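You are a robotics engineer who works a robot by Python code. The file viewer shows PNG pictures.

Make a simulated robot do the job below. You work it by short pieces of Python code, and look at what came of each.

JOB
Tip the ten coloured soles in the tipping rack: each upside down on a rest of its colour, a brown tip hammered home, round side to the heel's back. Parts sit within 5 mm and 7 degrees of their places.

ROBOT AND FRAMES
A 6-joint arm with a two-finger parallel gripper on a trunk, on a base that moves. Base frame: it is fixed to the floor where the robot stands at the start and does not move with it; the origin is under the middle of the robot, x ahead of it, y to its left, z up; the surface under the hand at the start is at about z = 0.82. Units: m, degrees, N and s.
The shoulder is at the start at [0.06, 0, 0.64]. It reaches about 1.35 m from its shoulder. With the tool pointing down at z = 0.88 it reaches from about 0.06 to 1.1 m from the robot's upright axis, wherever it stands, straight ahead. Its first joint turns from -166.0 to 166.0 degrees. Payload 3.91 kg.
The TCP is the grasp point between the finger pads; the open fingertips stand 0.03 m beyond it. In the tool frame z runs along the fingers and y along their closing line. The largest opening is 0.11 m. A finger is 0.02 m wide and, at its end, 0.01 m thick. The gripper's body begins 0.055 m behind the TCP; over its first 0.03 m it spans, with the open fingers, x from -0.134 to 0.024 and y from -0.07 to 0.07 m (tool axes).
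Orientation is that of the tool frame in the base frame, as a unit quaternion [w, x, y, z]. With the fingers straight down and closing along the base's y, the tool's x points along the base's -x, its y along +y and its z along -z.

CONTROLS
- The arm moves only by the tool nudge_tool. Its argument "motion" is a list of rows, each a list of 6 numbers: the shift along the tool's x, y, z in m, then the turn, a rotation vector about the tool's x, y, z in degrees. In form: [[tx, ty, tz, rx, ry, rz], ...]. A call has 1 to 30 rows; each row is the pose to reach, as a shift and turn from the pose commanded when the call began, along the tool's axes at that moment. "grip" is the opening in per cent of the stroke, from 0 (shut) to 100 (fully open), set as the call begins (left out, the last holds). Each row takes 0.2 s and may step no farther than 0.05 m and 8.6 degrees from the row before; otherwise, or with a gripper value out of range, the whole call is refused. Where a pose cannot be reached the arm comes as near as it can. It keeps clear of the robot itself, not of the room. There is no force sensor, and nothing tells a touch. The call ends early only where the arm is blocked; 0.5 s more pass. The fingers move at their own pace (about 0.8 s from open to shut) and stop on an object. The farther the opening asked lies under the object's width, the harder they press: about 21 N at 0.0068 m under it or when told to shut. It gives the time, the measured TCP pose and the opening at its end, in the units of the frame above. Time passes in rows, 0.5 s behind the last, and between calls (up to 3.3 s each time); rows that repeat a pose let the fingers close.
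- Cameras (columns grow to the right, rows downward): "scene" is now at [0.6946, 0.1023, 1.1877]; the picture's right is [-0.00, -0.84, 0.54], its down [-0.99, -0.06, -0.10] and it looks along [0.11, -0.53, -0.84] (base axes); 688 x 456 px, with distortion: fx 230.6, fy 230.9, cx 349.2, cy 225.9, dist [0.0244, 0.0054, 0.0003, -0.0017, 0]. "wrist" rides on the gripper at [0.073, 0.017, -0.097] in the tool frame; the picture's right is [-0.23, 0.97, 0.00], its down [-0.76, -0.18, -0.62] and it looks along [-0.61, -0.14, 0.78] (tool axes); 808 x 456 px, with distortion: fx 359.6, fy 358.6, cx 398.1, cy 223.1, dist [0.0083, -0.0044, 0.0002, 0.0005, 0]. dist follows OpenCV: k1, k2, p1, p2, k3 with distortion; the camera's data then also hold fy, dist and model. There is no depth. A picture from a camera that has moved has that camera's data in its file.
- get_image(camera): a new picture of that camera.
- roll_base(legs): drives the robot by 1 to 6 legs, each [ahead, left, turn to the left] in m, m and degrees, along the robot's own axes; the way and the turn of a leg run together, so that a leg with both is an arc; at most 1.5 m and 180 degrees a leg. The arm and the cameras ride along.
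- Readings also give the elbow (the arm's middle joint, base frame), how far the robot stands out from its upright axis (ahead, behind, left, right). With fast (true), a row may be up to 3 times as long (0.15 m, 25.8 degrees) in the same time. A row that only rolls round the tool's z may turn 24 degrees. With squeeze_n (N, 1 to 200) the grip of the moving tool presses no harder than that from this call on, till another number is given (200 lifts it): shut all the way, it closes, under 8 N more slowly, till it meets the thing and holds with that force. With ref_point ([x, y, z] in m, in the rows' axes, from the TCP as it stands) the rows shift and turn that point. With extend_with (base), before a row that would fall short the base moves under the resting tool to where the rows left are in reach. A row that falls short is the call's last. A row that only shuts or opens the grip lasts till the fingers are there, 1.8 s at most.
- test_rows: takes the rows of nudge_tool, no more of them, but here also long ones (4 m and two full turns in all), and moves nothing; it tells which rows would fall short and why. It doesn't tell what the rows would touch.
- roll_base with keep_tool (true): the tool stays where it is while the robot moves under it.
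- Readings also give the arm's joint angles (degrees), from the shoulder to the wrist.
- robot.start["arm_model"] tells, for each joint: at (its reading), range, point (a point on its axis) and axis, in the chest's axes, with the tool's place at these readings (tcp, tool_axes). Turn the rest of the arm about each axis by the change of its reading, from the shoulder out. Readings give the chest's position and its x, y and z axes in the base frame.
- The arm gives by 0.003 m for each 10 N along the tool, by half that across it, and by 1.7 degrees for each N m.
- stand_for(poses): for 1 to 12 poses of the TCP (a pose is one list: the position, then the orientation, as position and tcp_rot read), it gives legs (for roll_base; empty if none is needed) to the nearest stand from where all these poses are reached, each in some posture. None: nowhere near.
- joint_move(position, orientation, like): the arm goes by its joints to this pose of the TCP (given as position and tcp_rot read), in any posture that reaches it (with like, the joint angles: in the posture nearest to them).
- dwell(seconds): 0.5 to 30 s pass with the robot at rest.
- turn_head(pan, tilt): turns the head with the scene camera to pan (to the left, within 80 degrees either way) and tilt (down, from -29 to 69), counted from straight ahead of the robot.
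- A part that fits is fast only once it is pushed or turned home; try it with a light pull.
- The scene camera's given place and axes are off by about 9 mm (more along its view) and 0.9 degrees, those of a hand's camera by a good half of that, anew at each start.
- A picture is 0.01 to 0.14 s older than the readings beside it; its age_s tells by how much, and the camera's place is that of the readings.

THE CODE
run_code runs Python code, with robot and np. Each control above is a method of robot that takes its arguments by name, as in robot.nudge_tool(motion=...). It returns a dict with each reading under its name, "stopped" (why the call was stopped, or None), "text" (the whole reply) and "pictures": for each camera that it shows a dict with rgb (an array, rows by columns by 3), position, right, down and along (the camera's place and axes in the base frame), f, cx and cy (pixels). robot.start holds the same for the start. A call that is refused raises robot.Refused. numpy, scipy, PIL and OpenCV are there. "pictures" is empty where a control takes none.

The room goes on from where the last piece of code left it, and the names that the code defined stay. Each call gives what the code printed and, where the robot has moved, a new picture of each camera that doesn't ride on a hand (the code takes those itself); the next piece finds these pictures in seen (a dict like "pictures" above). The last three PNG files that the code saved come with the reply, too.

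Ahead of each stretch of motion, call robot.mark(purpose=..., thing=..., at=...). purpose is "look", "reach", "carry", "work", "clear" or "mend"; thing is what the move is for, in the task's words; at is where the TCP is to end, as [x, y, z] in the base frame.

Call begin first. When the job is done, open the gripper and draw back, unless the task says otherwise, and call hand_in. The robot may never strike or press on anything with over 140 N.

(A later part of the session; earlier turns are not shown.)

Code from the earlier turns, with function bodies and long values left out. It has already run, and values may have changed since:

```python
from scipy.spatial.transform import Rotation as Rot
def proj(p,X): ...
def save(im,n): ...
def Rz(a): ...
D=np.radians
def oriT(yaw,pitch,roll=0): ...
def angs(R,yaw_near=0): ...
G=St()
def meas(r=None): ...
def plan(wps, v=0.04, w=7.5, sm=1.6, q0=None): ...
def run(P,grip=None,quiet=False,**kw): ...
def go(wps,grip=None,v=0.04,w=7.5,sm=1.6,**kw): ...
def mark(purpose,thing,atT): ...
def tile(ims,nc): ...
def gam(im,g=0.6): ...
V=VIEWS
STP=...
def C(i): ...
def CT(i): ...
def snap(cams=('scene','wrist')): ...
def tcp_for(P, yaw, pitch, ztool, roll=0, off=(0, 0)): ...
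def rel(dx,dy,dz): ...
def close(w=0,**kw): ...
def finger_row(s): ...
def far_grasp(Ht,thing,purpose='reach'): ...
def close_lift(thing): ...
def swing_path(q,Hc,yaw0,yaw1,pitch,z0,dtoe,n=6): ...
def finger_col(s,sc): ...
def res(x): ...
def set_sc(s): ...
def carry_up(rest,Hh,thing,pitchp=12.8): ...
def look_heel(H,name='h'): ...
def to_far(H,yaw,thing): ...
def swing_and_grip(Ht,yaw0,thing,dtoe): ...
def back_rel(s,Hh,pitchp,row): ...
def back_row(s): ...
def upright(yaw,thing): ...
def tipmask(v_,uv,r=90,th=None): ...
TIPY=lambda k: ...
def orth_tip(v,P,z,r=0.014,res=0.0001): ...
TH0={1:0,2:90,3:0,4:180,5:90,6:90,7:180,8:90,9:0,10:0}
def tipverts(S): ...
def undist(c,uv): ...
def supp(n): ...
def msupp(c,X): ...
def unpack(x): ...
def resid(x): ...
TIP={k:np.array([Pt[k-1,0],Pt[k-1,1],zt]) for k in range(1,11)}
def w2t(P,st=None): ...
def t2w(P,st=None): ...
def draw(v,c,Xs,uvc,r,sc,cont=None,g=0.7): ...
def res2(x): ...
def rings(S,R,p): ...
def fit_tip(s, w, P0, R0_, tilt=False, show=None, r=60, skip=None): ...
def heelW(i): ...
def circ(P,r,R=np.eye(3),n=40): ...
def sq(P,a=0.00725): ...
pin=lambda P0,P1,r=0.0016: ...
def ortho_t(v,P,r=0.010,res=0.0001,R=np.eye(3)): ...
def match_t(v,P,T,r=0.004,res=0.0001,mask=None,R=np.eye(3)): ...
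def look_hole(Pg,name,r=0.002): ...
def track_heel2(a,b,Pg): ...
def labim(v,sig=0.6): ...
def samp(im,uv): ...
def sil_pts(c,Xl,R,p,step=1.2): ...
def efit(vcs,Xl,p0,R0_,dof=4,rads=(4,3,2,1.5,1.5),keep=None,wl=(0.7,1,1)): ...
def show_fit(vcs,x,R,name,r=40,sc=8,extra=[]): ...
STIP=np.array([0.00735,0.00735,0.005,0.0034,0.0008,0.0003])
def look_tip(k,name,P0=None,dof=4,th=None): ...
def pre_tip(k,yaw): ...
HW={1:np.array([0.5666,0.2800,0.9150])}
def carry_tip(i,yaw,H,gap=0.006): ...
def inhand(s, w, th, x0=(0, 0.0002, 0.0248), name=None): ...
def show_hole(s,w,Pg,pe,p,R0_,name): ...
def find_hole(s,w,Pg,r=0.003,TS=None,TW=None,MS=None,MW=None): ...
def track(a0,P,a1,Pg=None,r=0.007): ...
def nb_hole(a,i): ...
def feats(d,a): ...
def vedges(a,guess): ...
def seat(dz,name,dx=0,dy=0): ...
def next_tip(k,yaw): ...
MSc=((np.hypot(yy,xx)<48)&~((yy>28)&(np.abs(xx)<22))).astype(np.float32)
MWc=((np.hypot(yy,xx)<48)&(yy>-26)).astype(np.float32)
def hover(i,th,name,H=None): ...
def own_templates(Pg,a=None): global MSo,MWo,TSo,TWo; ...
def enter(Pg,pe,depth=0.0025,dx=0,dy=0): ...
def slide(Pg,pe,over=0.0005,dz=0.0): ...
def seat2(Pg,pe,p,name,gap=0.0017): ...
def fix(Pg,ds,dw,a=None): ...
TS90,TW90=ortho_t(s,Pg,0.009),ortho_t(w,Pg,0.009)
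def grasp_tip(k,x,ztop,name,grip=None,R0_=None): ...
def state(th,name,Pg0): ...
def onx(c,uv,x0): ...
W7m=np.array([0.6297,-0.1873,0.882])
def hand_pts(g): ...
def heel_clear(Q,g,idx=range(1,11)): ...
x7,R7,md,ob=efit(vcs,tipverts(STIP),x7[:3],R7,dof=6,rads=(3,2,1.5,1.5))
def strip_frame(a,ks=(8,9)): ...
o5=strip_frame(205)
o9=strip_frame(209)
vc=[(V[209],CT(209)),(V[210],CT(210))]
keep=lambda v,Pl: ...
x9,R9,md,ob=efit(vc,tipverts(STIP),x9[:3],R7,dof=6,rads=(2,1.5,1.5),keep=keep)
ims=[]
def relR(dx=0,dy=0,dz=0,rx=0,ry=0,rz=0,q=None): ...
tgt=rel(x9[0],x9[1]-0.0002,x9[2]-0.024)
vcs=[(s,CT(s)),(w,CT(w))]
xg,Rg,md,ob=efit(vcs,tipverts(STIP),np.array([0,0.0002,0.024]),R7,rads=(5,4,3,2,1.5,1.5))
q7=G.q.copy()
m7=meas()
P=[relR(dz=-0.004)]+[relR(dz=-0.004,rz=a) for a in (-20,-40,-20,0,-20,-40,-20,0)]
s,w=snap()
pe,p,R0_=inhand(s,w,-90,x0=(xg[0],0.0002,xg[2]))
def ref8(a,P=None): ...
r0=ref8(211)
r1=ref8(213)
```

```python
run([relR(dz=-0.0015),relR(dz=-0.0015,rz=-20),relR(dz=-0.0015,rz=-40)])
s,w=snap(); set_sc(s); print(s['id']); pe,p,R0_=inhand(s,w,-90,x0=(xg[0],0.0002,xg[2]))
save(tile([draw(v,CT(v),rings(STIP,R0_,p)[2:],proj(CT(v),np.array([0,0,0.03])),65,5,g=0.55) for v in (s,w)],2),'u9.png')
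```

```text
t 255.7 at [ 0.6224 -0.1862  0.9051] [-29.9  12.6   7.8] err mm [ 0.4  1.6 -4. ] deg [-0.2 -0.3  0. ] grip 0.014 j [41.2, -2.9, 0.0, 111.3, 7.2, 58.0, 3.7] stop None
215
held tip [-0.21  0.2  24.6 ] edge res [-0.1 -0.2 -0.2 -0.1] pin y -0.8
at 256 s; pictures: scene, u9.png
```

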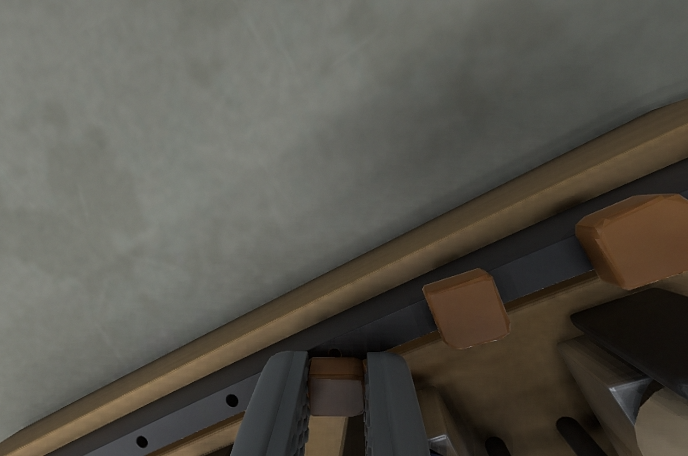

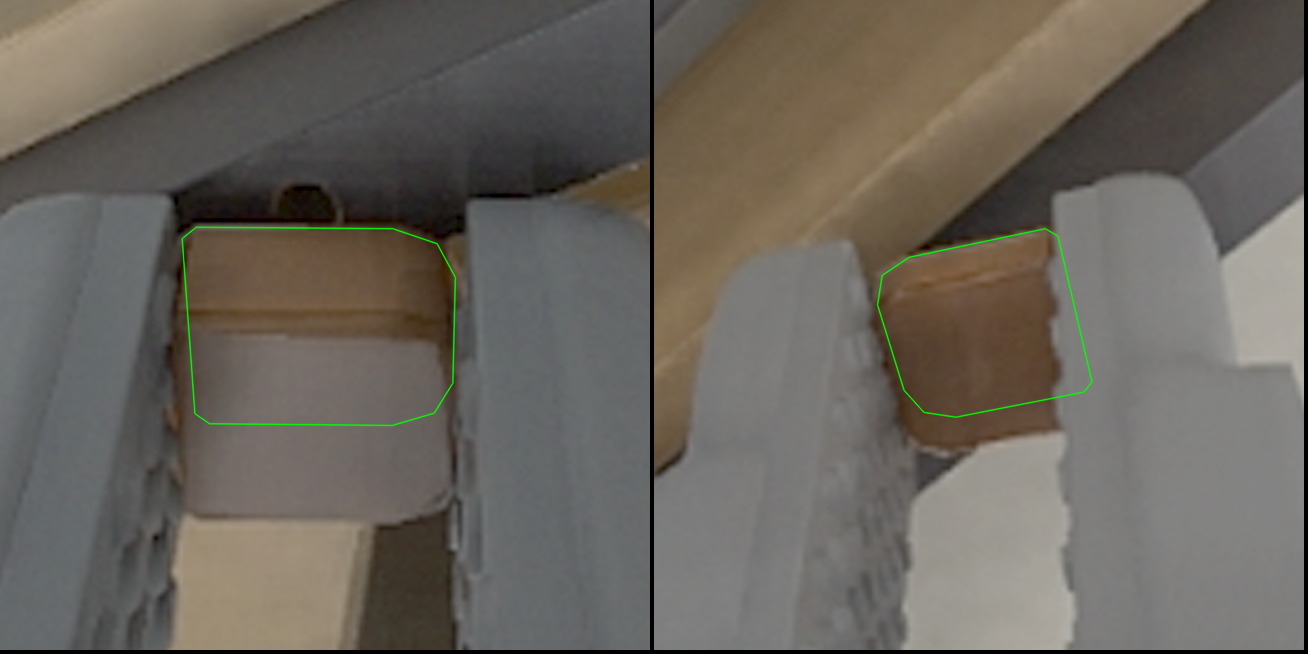

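```python
tR211=STP[V[211]['st']][1]
d87=tR211@(r0[0][:3]-xg[:3]); off=d87+[-0.0004,0.0361,0]; print('hole axis from tip top',np.round(off*1e3,2))
PT=np.array([-0.0002,0.0002,0.0246]); top=G.q[:3]+oriT(*G.q[3:])@PT   # commanded place of the tip's top, with 5.5 mm pull
top0=q7[:3]+oriT(*q7[3:])@PT
goal=top0+[off[0],off[1],0.003]
qg=tcp_for(goal,-69.4,0,PT[2],roll=0,off=PT[:2])
P=plan([qg],v=0.004,w=6,sm=1.0); print(len(P),heel_clear(P,0.015))
run(P)
s,w=snap(); set_sc(s); print(s['id']); pe,p,R0_=inhand(s,w,-90,x0=(xg[0],0.0002,0.0246))
save(tile([draw(v,CT(v),rings(STIP,R0_,p)[2:],proj(CT(v),np.array([0,0,0.03])),65,5,g=0.55) for v in (s,w)],2),'u10.png')
TH0[8]=173
def ref8(a,P=None):
    tp,tR=STP[V[a]['st']]; vc=[(V[a],CT(a)),(V[a+1],CT(a+1))]
    x_,R_,md,ob=efit(vc,tipverts(STIP),w2t([0.6359,-0.2245,0.8816],V[a]['st']) if P is None else P,tR.T@Rz(D(175.6)),dof=4,rads=(8,6,4,3,2,1.5)); print(a,'tip 8',np.round(x_[:3]*1e3,2),round(x_[3],1),round(md,2)); return x_,R_,vc
r2=ref8(s['id']); print('hole axis from tip top',np.round((meas()[1]@(r2[0][:3]-p)+[-0.0004,0.0361,0])*1e3,2))
show_fit(r2[2],r2[0],r2[1],'u11.png',r=55,sc=5)
```

```text
hole axis from tip top [ 6.33 -2.25  0.31]
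9 [23. 23. 23. 24. 25. 27. 28. 30. 31.]
t 257.9 at [ 0.6315 -0.189   0.9089] [-69.5  -0.4  -1. ] err mm [-4.6  0.8  1.2] deg [-0.1 -0.4 -1. ] grip 0.0141 j [38.9, 2.9, 0.0, 103.9, -0.2, 74.1, 49.7] stop None
217
held tip [-0.58  0.2  24.58] edge res [0.7 0.3 0.2 0.4] pin y -0.6
217 tip 8 [-34.98  -7.72  26.37] -2.0 0.24
hole axis from tip top [ 4.17  1.1  -1.9 ]
at 258 s; pictures: scene, u10.png, u11.png
```

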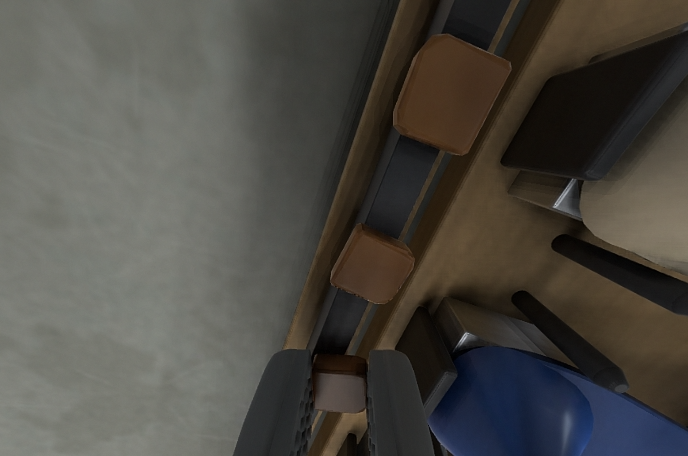

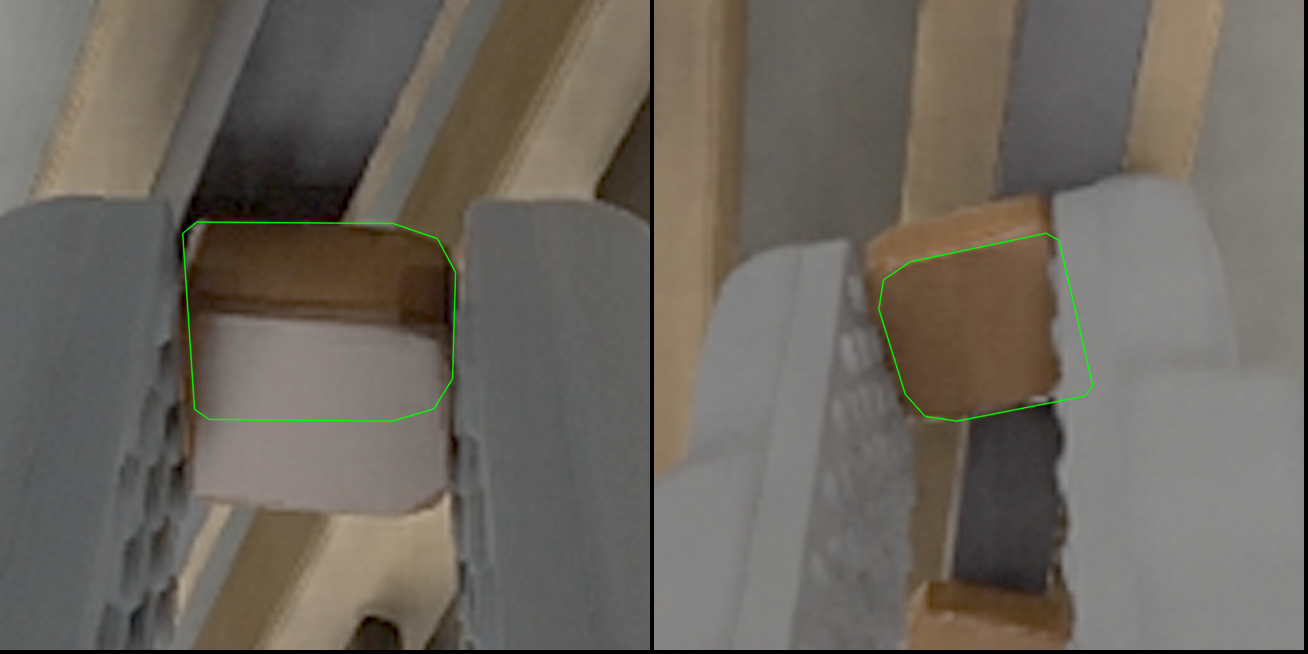

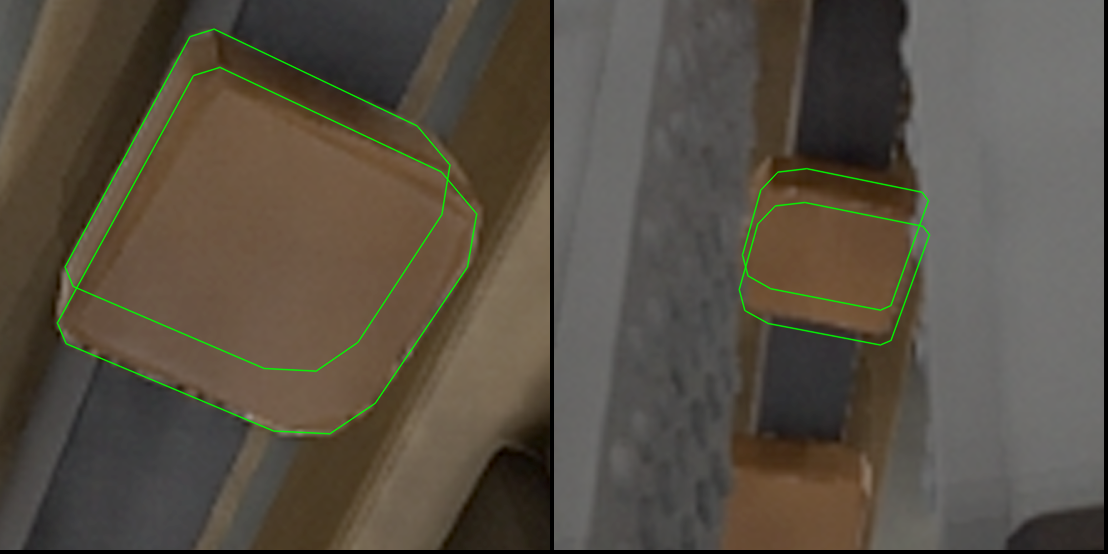

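```python
vcs=[(s,CT(s)),(w,CT(w))]
def keep_h(v,Pl): return np.abs((Pl@R0_.T)[:,1]+(0.001 if v['rgb'].shape[1]>700 else 0))<0.0058
for init in ([0.0015,0.0002,0.0267],):
    xa,Ra,md,ob=efit(vcs,tipverts(STIP),np.array(init),R0_,dof=3,rads=(4,3,2),keep=keep_h)
    xa,Ra,md,ob=efit(vcs,tipverts(STIP),xa[:3],R0_,dof=6,rads=(3,2,1.5,1.5),keep=keep_h); print(np.round(xa[:3]*1e3,2),xa[3:],md); print(np.round(meas()[1]@Ra,3))
show_fit(vcs,xa,Ra,'u12.png',r=50,sc=7)
r2=ref8(s['id'],np.array([-0.034,-0.0077,0.028])); print('hole axis from tip top',np.round((meas()[1]@(r2[0][:3]-xa[:3])+[-0.0004,0.0361,0])*1e3,2))
show_fit(r2[2],r2[0],r2[1],'u13.png',r=55,sc=5)
save(gam(w['rgb'],0.7),'u14.png')
```

```text
[ 1.61 -0.3  26.31] [-0.8555 -2.1265 -3.12  ] 0.14126365420724143
[[-0.939  0.334  0.083]
 [-0.336 -0.942 -0.017]
 [ 0.073 -0.044  0.996]]
217 tip 8 [-34.6   -7.64  27.03] -2.1 0.28
hole axis from tip top [ 5.36 -0.39 -0.85]
at 258 s; pictures: u12.png, u13.png, u14.png
```

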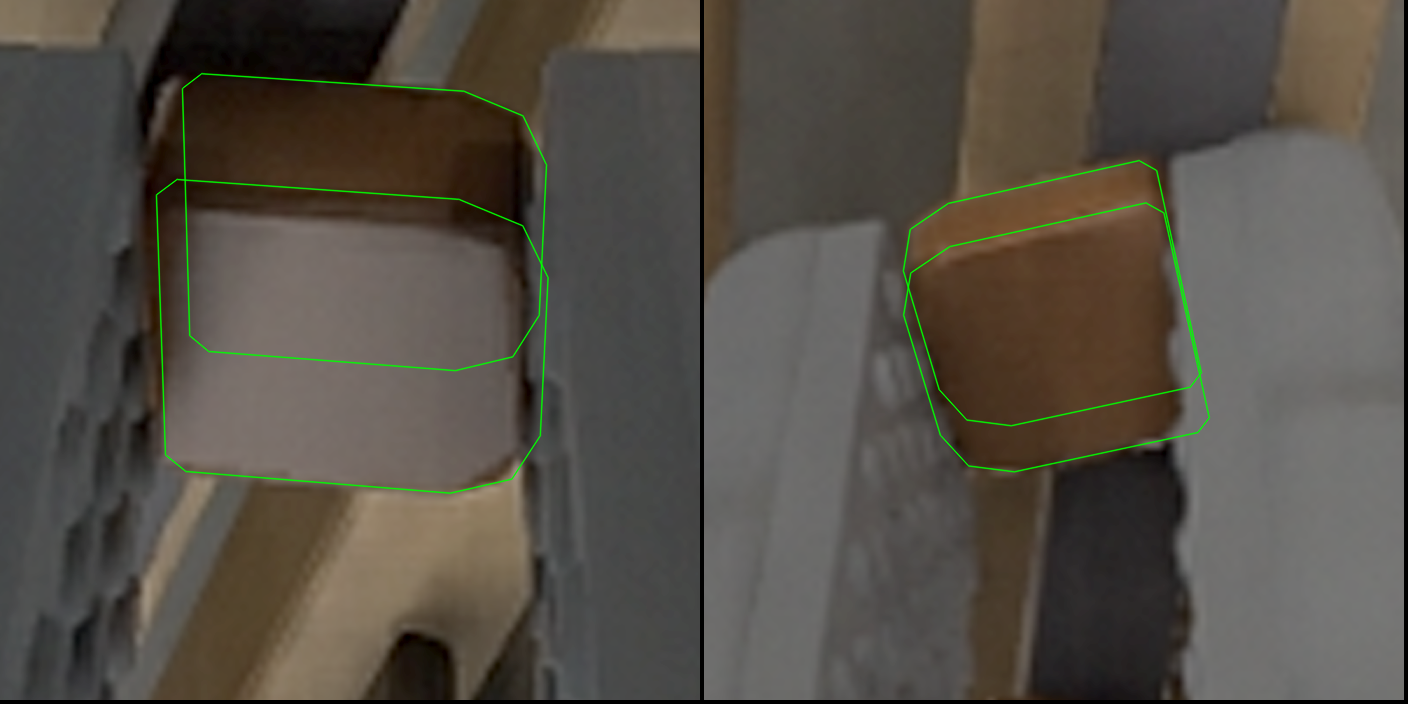

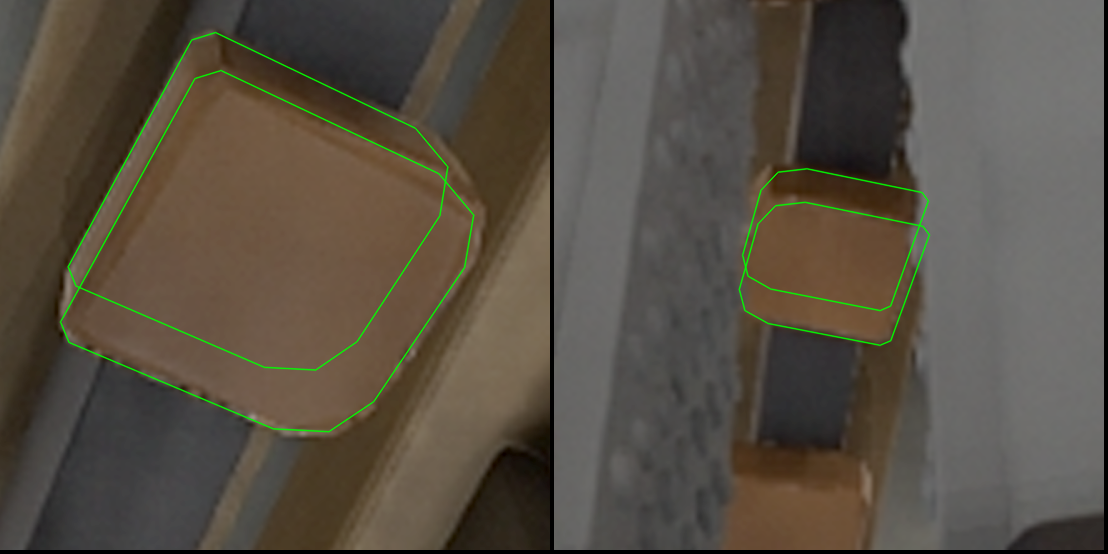

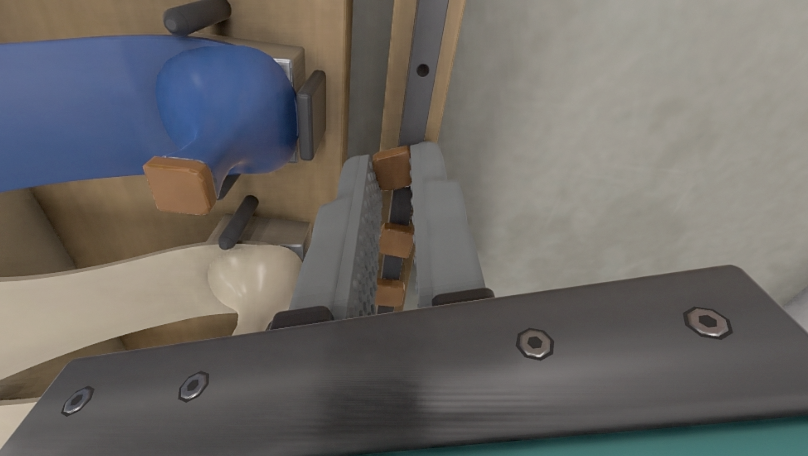

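```python
q=G.q.copy(); a=q+[-0.007,0,0,0,0,0]; b=a+[0,0,0.024,0,0,0]; mark('carry','brown tip',b)
go([np.r_[a,0.004],np.r_[b,0.012]],sm=1.0)
s,w=snap(); set_sc(s); print(s['id']); vcs=[(s,CT(s)),(w,CT(w))]
xa,Ra,md,ob=efit(vcs,tipverts(STIP),xa[:3],R0_,dof=3,rads=(5,4,3,2),keep=keep_h)
xa,Ra,md,ob=efit(vcs,tipverts(STIP),xa[:3],R0_,dof=6,rads=(3,2,1.5,1.5),keep=keep_h); print(np.round(xa[:3]*1e3,2),xa[3:],md); print(np.round(Ra,3))
save(tile([draw(v,CT(v),rings(STIP,Ra,xa[:3])[1:]+[np.array([xa[:3],xa[:3]-Ra[:,2]*0.0197])],proj(CT(v),np.array([0,0,0.034])),60,6,g=0.6) for v in (s,w)],2),'u15.png')
```

```text
t 259.3 at [ 0.6284 -0.1898  0.9313] [-69.5  -0.2  -0.2] err mm [-0.7 -0.  -0.4] deg [-0.1 -0.2 -0.2] grip 0.0141 j [39.2, 1.7, 0.0, 102.7, 0.2, 75.5, 49.4] stop None
219
[ 1.57 -0.2  26.26] [-1.6674 -1.9574 -2.6004] 0.1153663157680747
[[ 0.028 -0.999 -0.035]
 [-0.999 -0.03   0.045]
 [-0.046  0.033 -0.998]]
at 259 s; pictures: scene, u15.png
```

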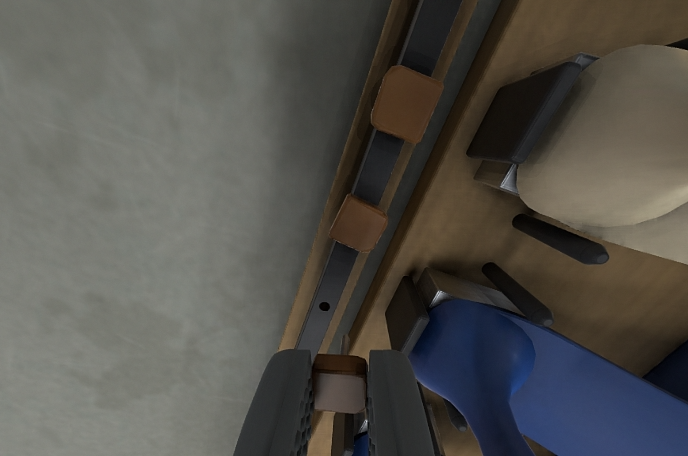

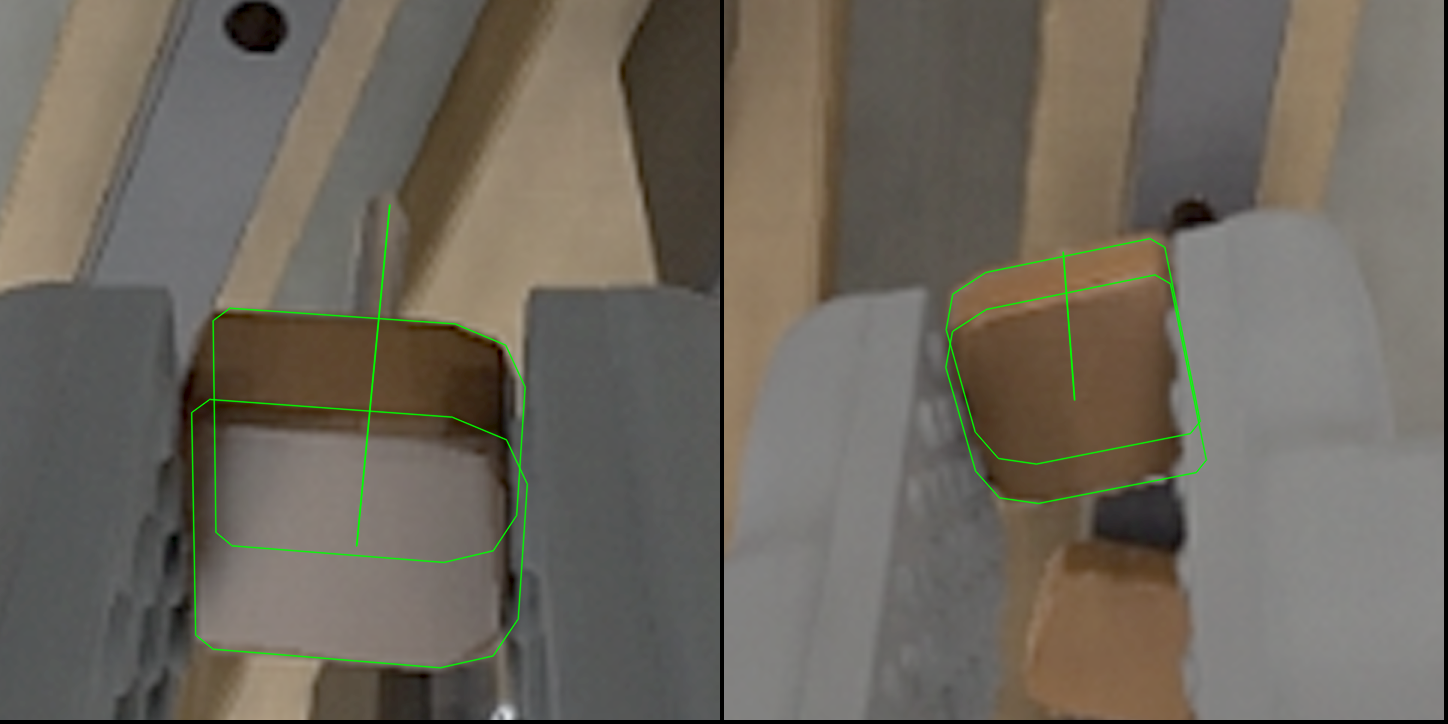

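```python
HW[7]=np.array([0.5728,-0.2734,0.915]); H=HW[7]
a7=angs(Rz(D(0.6))@Ra.T,90); a7[1:]*=0.8; print(a7)
pe7=np.array([0.0022,-0.0008,0.0459])
hov=tcp_for(H+[0.0005,-0.0005,0.005],a7[0],a7[1],pe7[2],roll=a7[2],off=pe7[:2]); q=G.q.copy()
mark('carry','brown tip',hov-[0,0,0.018,0,0,0])
P=plan([np.r_[q[0],q[1]-0.01,hov[2]+0.012,q[3]+40,0,0],hov+[0,0,0.012,0,0,0],np.r_[hov,0.01]],w=8,sm=1.3); print(len(P),heel_clear(P,0.015))
run(P)
s,w=snap(); set_sc(s); print(s['id']); vcs=[(s,CT(s)),(w,CT(w))]
xa,Ra,md,ob=efit(vcs,tipverts(STIP),xa[:3],Ra,dof=6,rads=(3,2,1.5,1.5),keep=keep_h); print(np.round(xa[:3]*1e3,2),xa[3:],md)
Pg=find_hole(s,w,w2t(H),0.004,TS90,TW90,MSc,MWc)
show_hole(s,w,Pg,pe7,xa[:3],Ra,'u16.png')
```

```text
[92.2231  1.5954  2.0581]
23 [27. 28. 30. 35. 42. 47. 47. 45. 41. 38. 38. 39. 37. 35. 32. 30. 29. 28. 28. 28. 26. 19. 15.]
t 264.4 at [ 0.5726 -0.2715  0.967 ] [92.2  1.8  2. ] err mm [-1.5  1.5  1.1] deg [-0.   0.2 -0.1] grip 0.0141 j [48.7, 0.6, 0.0, 100.2, 0.5, 81.6, -122.1] stop None
221
[ 1.61 -0.14 26.25] [ 1.2281  0.0528 -0.5898] 0.09462122710771771
hole [ 2.68 -2.26 52.41] [array([-0., -0.]), array([0., 0.])] 0.89 0.79
at 264 s; pictures: scene, u16.png
```

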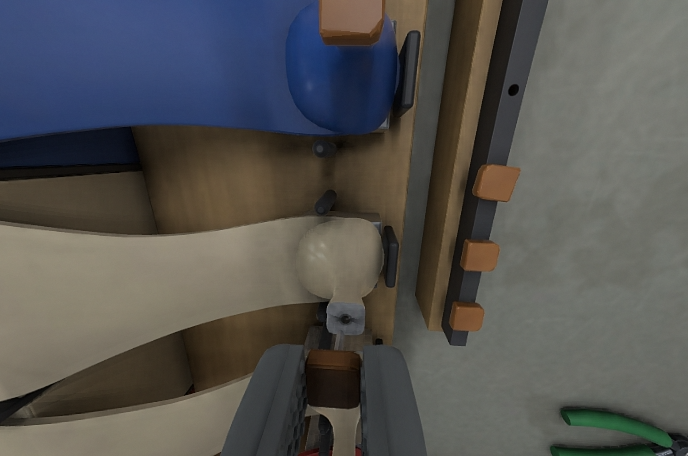

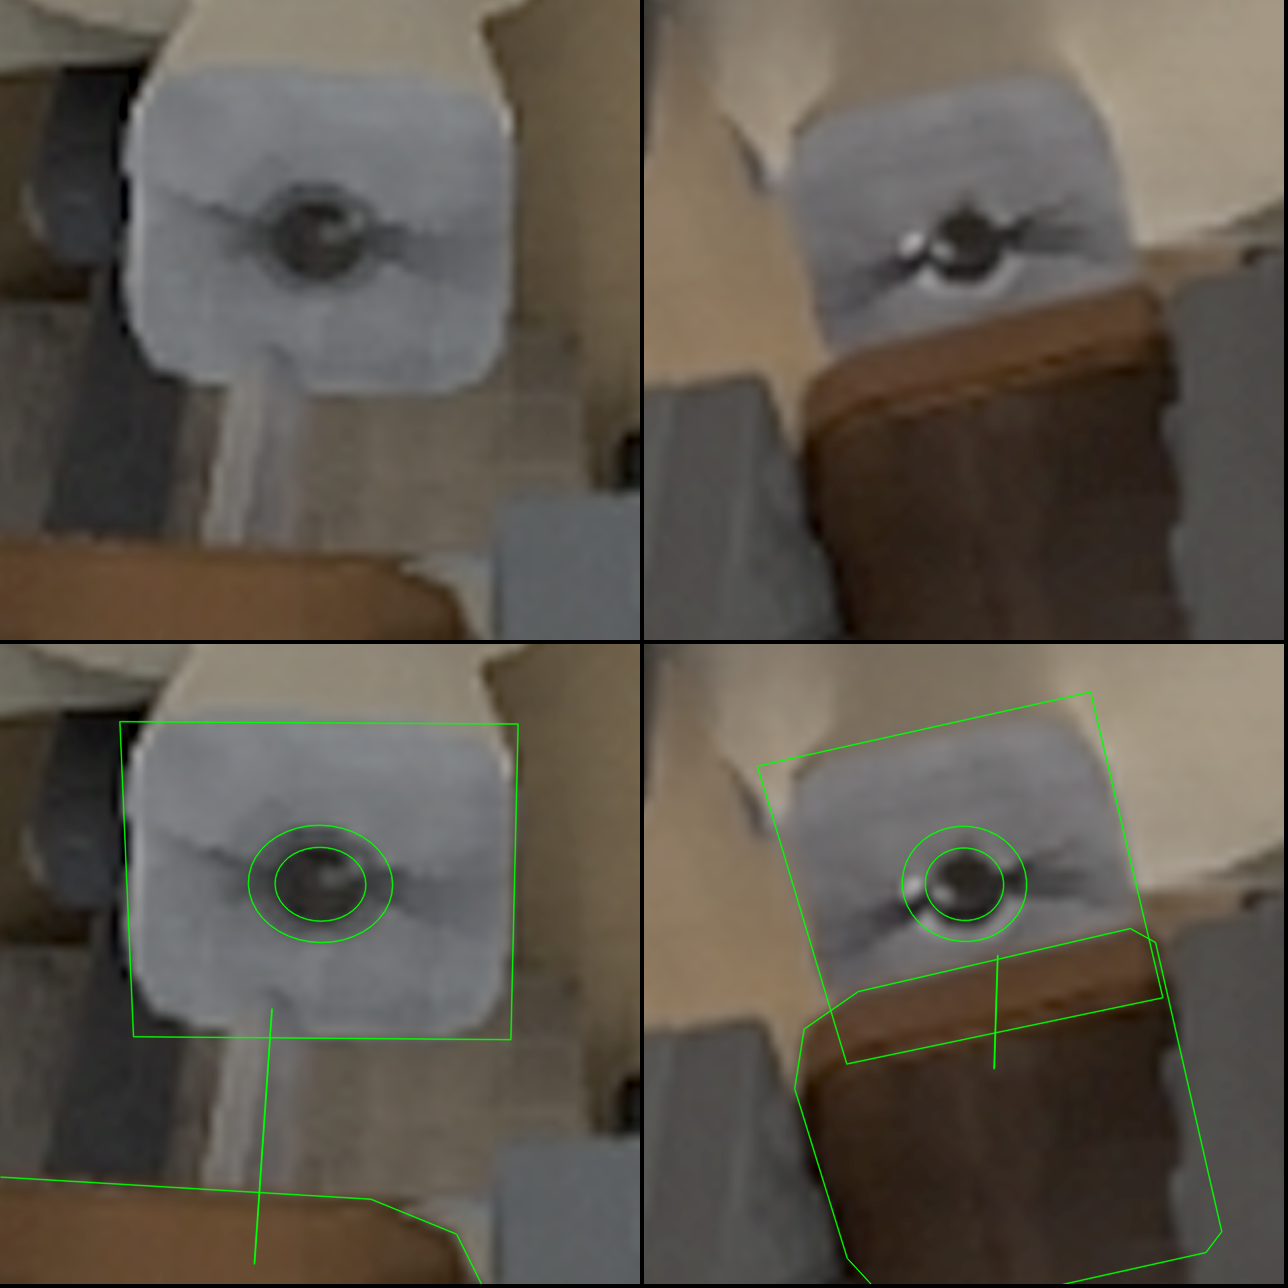

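```python
Pg=fix(Pg,(-0.2,-0.2),(0,0.1)); pe=np.array([0.0021,-0.0007,0.046]); HW[7]=t2w(Pg); own_templates(Pg)
d=meas()[1]@(Pg-pe); print(d); q=G.q.copy(); tgt=q+np.r_[d-[0,0,0.0025],0,0,0]; mid=tgt+[0,0,0.0055,0,0,0]
mark('work','brown tip',tgt-[0,0,0.01,0,0,0]); z0=meas()[0][2]
go([mid,tgt],v=0.004,sm=0.8); print('sank',z0-meas()[0][2],'of',0.0025-d[2])
s,w=snap(); set_sc(s); Pg=find_hole(s,w,pe-[0,0,0.0012],0.0012,TSo,TWo,MSo,MWo); print(np.round((Pg-pe)*1e3,2)); show_hole(s,w,Pg,pe,xa[:3],Ra,'u17.png')
```

```text
fixed [ 2.62 -2.23 52.43] [array([0.1, 0. ]), array([ 0.1, -0. ])]
[ 0.0013 -0.0003 -0.0065]
t 265.4 at [ 0.5752 -0.2723  0.9608] [92.1  1.7  1.9] err mm [-0.2  0.9  3.8] deg [-0.1  0.1 -0.2] grip 0.0141 j [48.6, 0.8, 0.0, 100.8, 0.5, 80.7, -121.9] stop None
sank 0.006199999999999983 of 0.008992433689077215
hole [ 2.74  0.04 45.56] [array([-0., -0.]), array([0., 0.])] 0.88 0.71
[ 0.64  0.74 -0.44]
at 265 s; pictures: scene, u17.png
```

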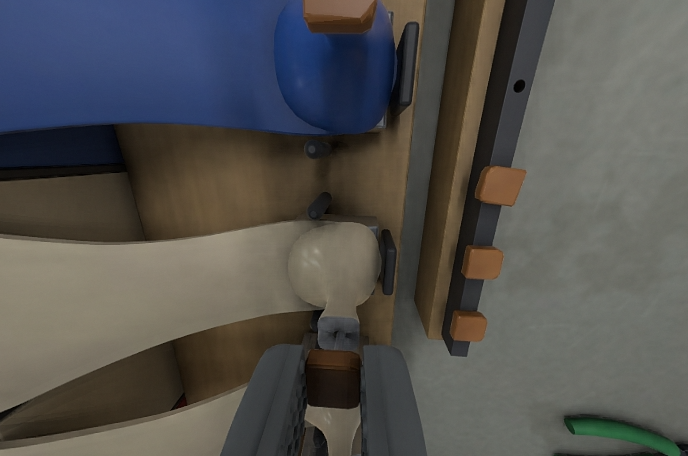

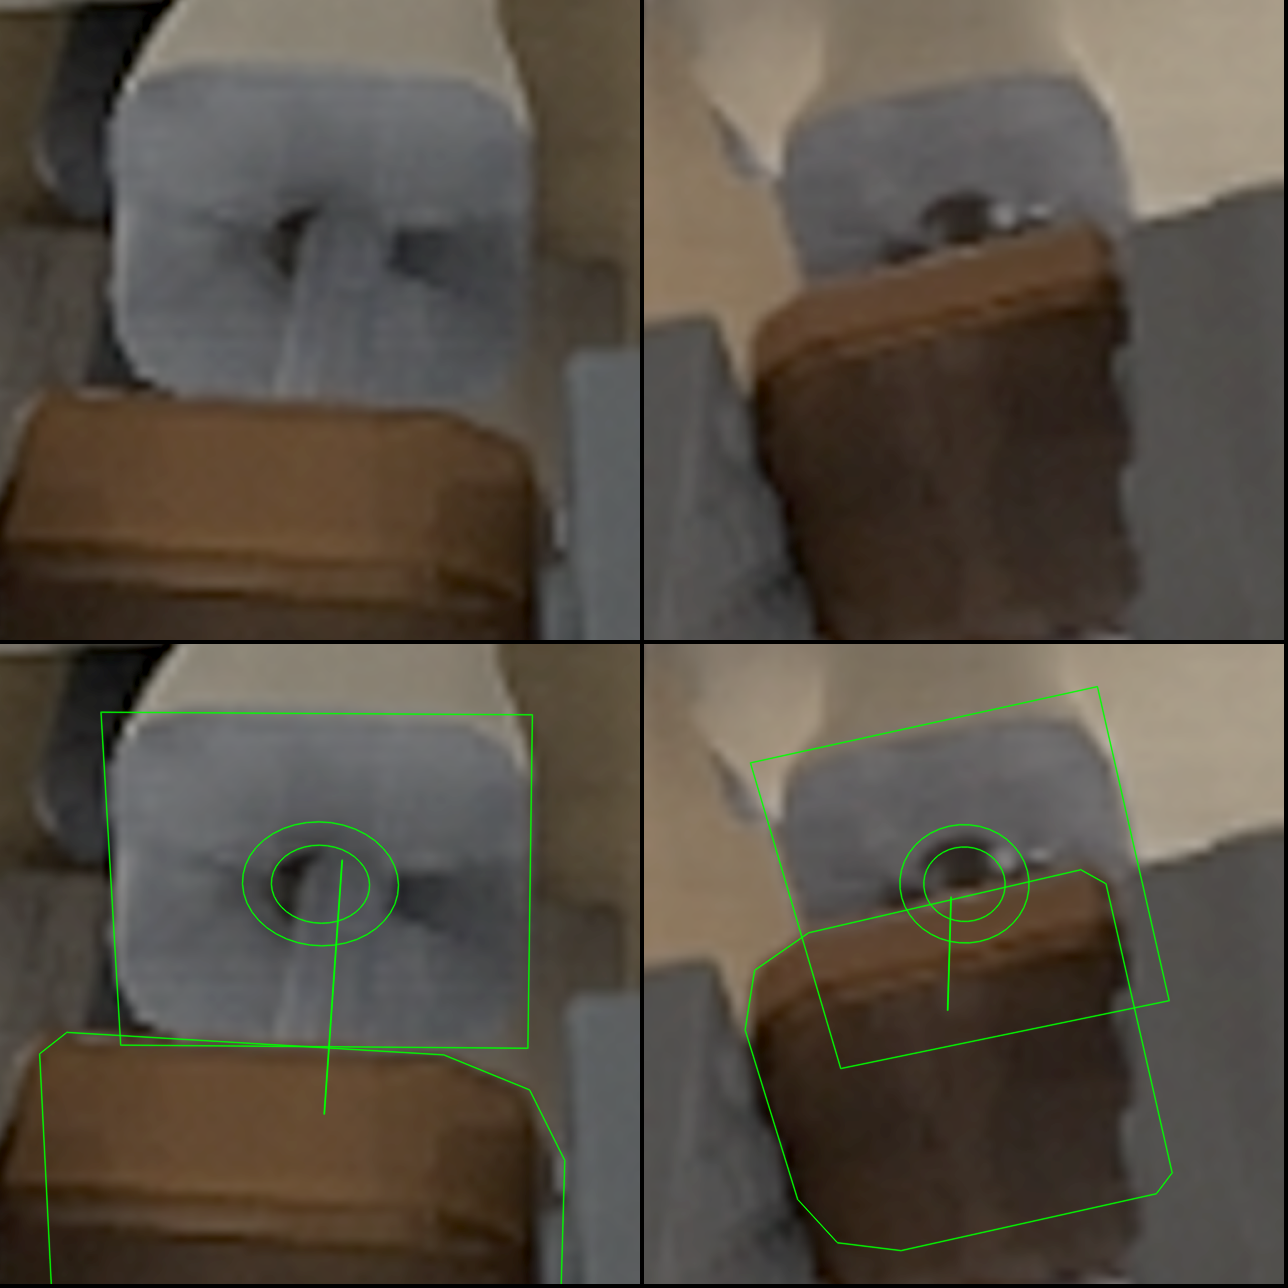

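```python
slide(Pg,pe,over=0.0003,dz=-0.0007)
s,w=snap(); set_sc(s); Pg=find_hole(s,w,pe-[0,0,0.002],0.0012,TSo,TWo,MSo,MWo); print(np.round((Pg-pe)*1e3,2)); show_hole(s,w,Pg,pe,xa[:3],Ra,'u18.png')
```

```text
t 265.9 at [ 0.5726 -0.2728  0.9574] [92.3  1.8  2. ] err mm [-1.9  1.3 -0.3] deg [ 0.1  0.2 -0.1] grip 0.0141 j [48.7, 0.8, 0.0, 101.0, 0.5, 80.6, -122.0] stop None
sank 3.4
hole [ 2.43 -0.39 43.89] [array([0.2, 0. ]), array([ 0.1, -0. ])] 0.8 0.61
[ 0.33  0.31 -2.11]
at 266 s; pictures: scene, u18.png
```

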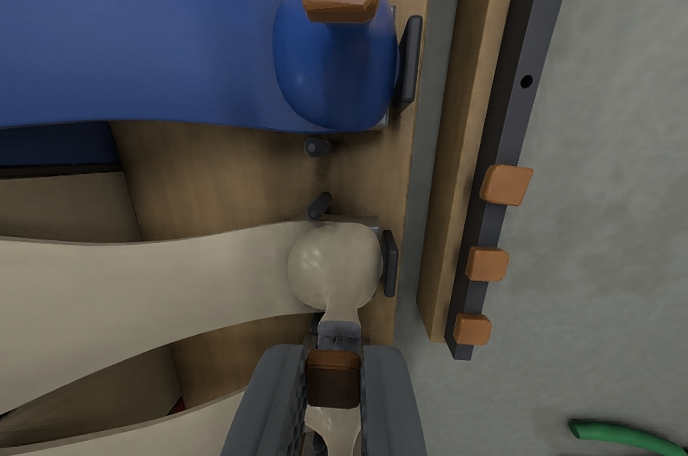

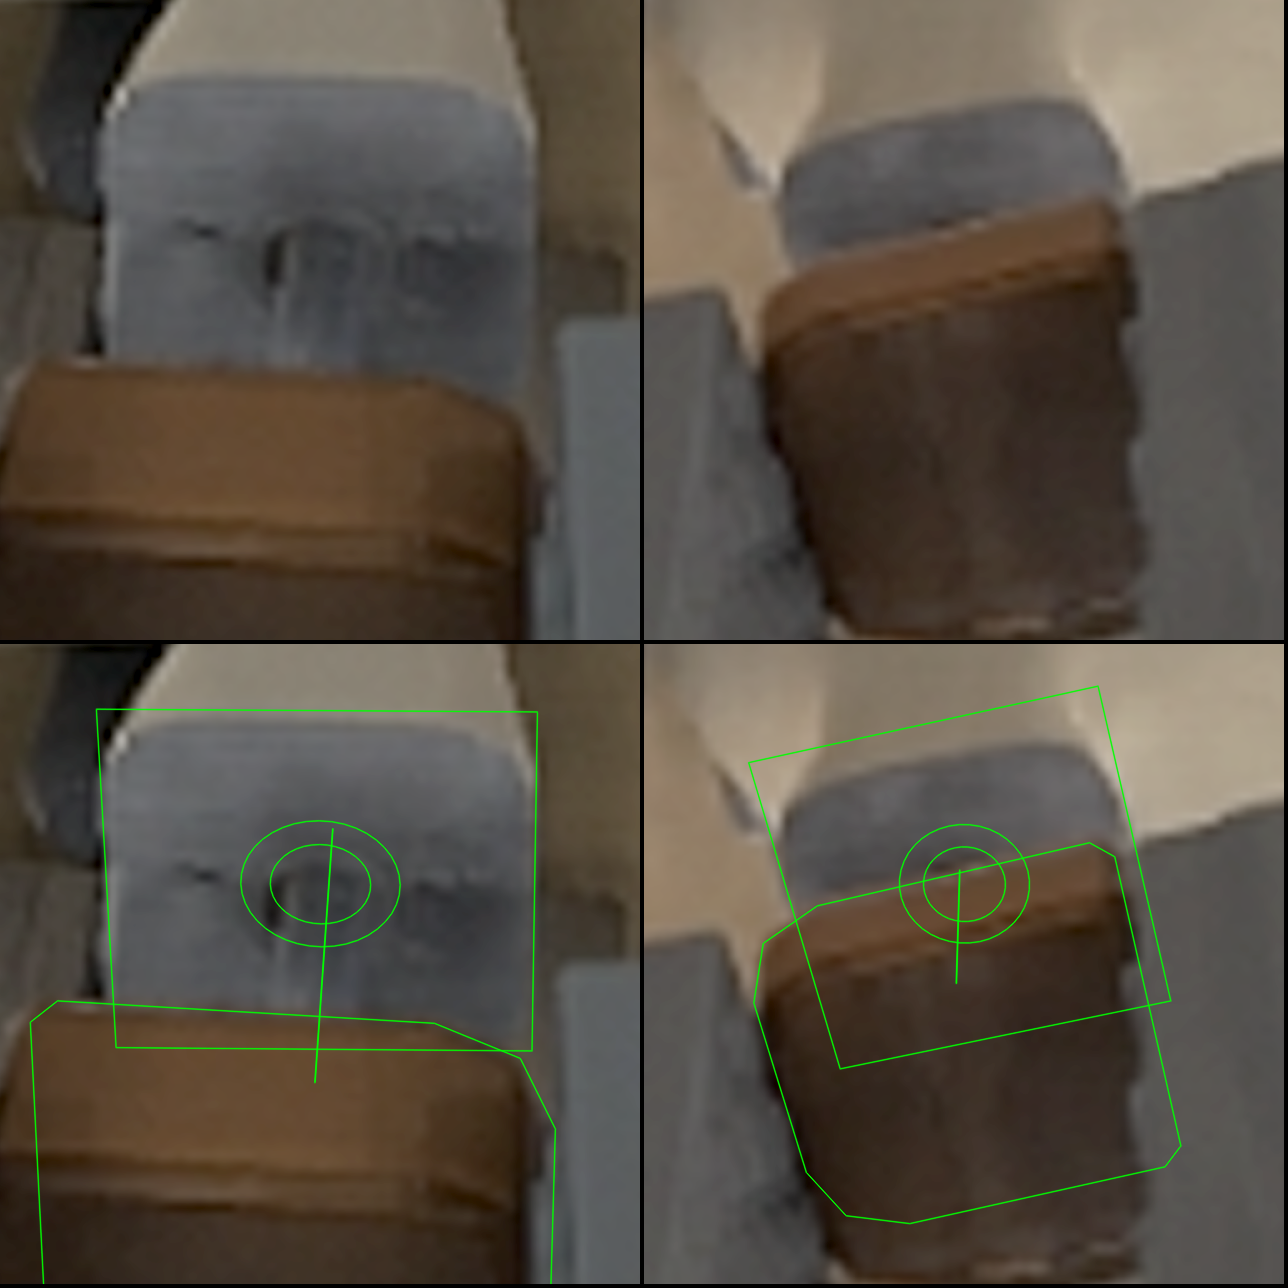

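```python
z0=meas()[0][2]; tgt=G.q+[0,0,-0.0098,0,0,0]; mark('work','brown tip',tgt)
go([tgt],v=0.006,sm=0.8); sank=z0-meas()[0][2]; print('sank',sank)
s,w=snap(); set_sc(s); save(tile([draw(v,CT(v),[],proj(CT(v),np.array([0.001,0,0.032])),45,7,g=0.7) for v in (s,w)],2),'v1.png')
assert sank>0.007
for k in (8,9,10): TIP[k]=TIP[k]+[0.0008,0.0003,0.0005]
next_tip(8,83)
s,w=snap(); set_sc(s); tp,tR=meas(); vcs=[(s,CT(s)),(w,CT(w))]
x,R,md,ob=efit(vcs,tipverts(STIP),w2t(TIP[8]),tR.T@Rz(D(173.6)),dof=3,rads=(8,6,4,3,2))
for dth in (0,90,180,270):
    x_,R_,md,ob=efit(vcs,tipverts(STIP),x[:3],R@Rz(D(dth)),dof=4,rads=(3,2,1.5,1.5)); print(dth,np.round(x_[:3]*1e3,2),round(x_[3],1),round(md,3))
x,R,md,ob=efit(vcs,tipverts(STIP),x[:3],R,dof=4,rads=(3,2,1.5,1.5))
show_fit(vcs,x,R,'v2.png',r=45,sc=7); save(tile([draw(v,c,[],proj(c,x[:3]),45,7) for v,c in vcs],2),'v3.png')
```

```text
t 266.8 at [ 0.5743 -0.2724  0.9485] [92.1  1.6  2. ] err mm [-0.3  1.7  0.6] deg [-0.1 -0.  -0.1] grip 0.0141 j [48.7, 1.0, 0.0, 101.9, 0.5, 79.6, -122.1] stop None
sank 0.008900000000000019
t 269.1 at [ 0.6362 -0.2233  0.9259] [83.4 -0.   0. ] err mm [-0.1  1.   0.8] deg [-0.2 -0.   0. ] grip 0.0258 j [41.8, 3.6, 0.0, 101.2, 0.0, 75.0, -106.1] stop None
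0 [ 1.77 -0.01 44.39] 0.7 0.212
90 [ 1.86 -0.13 44.43] 0.2 0.199
180 [ 1.83 -0.18 44.46] -0.0 0.19
270 [ 1.72 -0.08 44.4 ] 0.6 0.256
at 269 s; pictures: scene, v1.png, v2.png, v3.png
```

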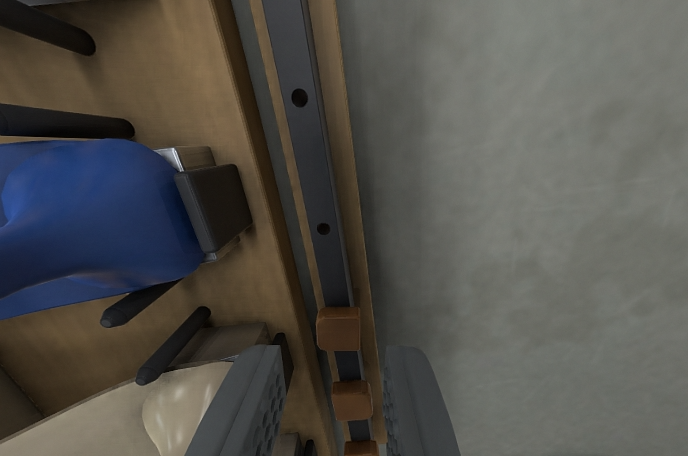

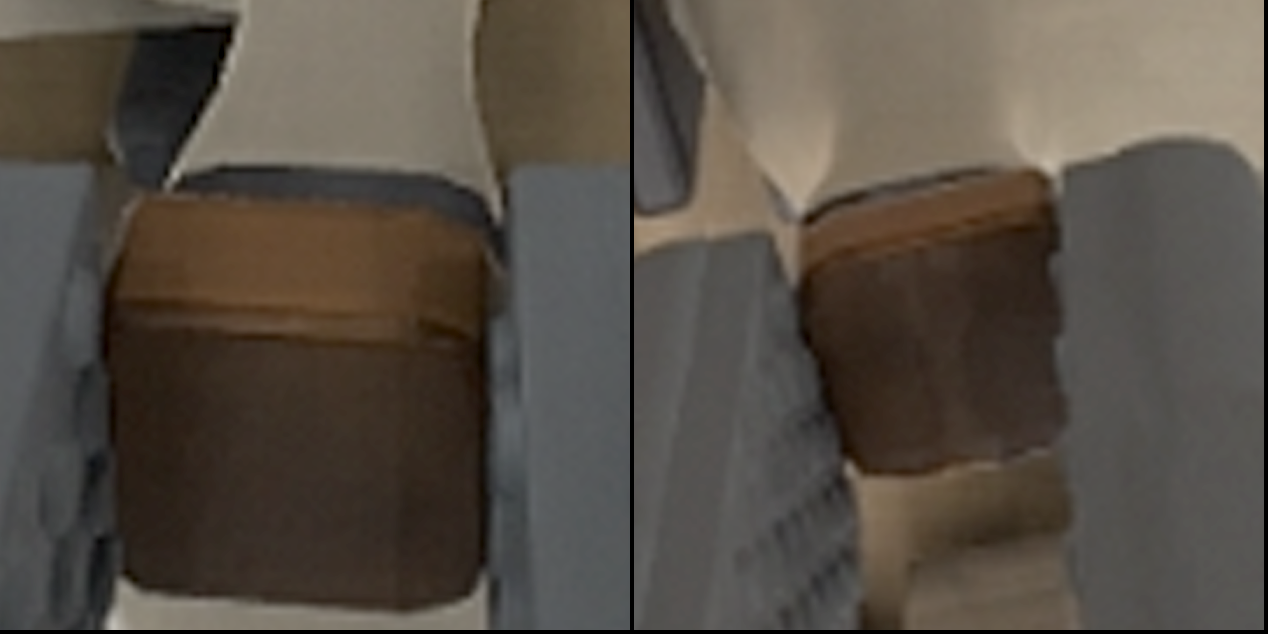

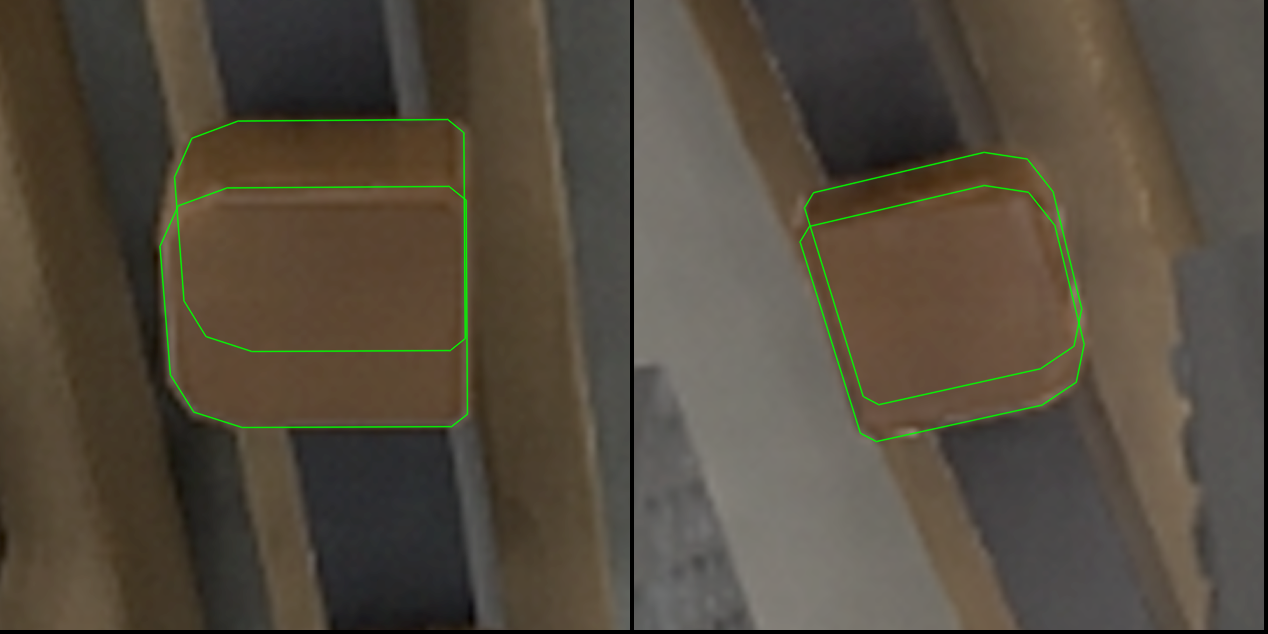

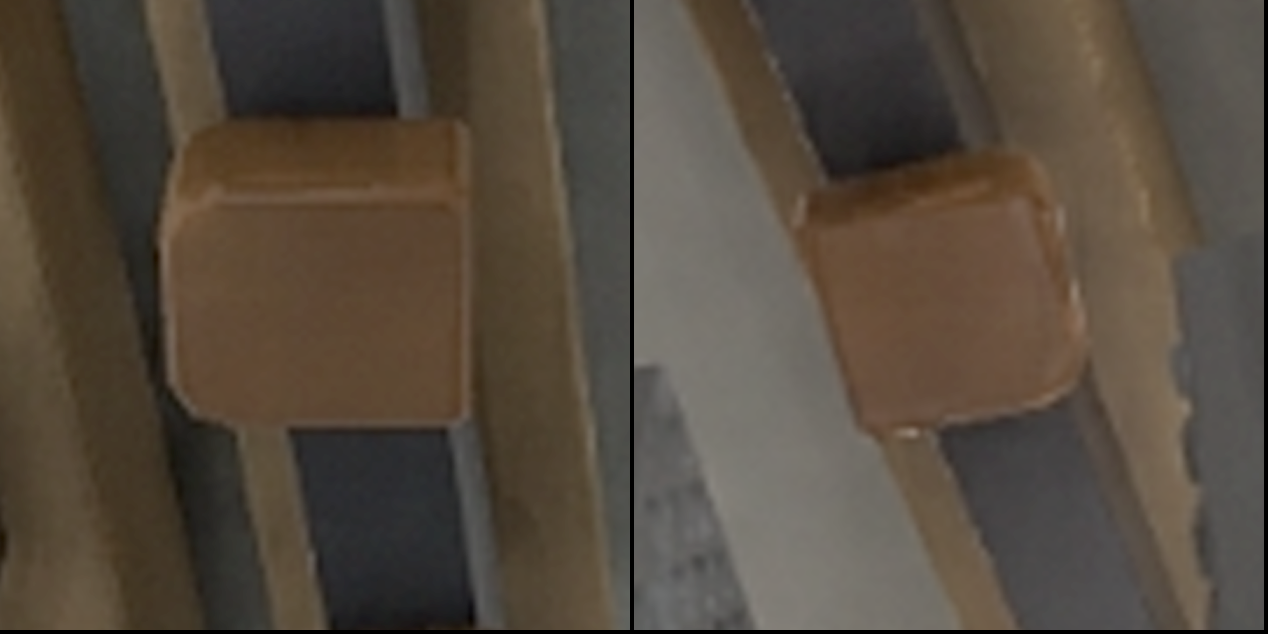

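```python
HW[8]=np.array([0.5743,-0.3645,0.915])
xg,Rg=grasp_tip(8,x,0.0240,'v4.png')
carry_tip(8,-90,np.r_[HW[8][:2]+[0.0005,-0.001],0.915],gap=0.005)
s,w=snap(); set_sc(s); print(s['id'])
P199=np.array([0.00068,0.0007,0.0508]); TSm,TWm=ortho_t(V[199],P199,0.009),ortho_t(V[200],P199,0.009)
Pg=find_hole(s,w,w2t(HW[8]),0.004,TSm,TWm,MSc,MWc)
pe,p,R0_=inhand(s,w,90,x0=(xg[0],0.0002,xg[2])); show_hole(s,w,Pg,pe,p,R0_,'v5.png'); print(np.round((Pg-pe)*1e3,2))
```

```text
t 270.0 at [ 0.6354 -0.2256  0.9043] [83.4 -0.   0. ] err mm [-0.9  0.4 -0.4] deg [-0.2 -0.   0. ] grip 0.0258 j [41.9, 4.1, 0.0, 102.9, 0.1, 72.8, -106.4] stop None
231 before closing [ 0.18  0.04 23.37] [-0.8] 0.23
t 270.6 at [ 0.6352 -0.2253  0.904 ] [83.4  0.  -0.2] err mm [-1.1  0.8 -0.7] deg [-0.2  0.  -0.2] grip 0.014 j [41.9, 4.0, 0.0, 103.0, 0.1, 72.7, -106.4] stop None
t 276.3 at [ 0.5735 -0.3647  0.9664] [-89.1  -0.4  -0.1] err mm [-1.3  0.8  1.9] deg [ 0.3 -0.4 -0.1] grip 0.014 j [55.7, 4.7, 0.0, 95.8, 0.1, 79.7, 52.5] stop None
233
hole [-0.41  1.35 50.15] [array([-0., -0.]), array([0., 0.])] 0.98 0.9
held tip [ 0.26  0.2  23.12] edge res [-0.2 -0.2 -0.2 -0. ] pin y 0.2
[-0.67  1.15  7.33]
at 276 s; pictures: scene, v4.png, v5.png
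```

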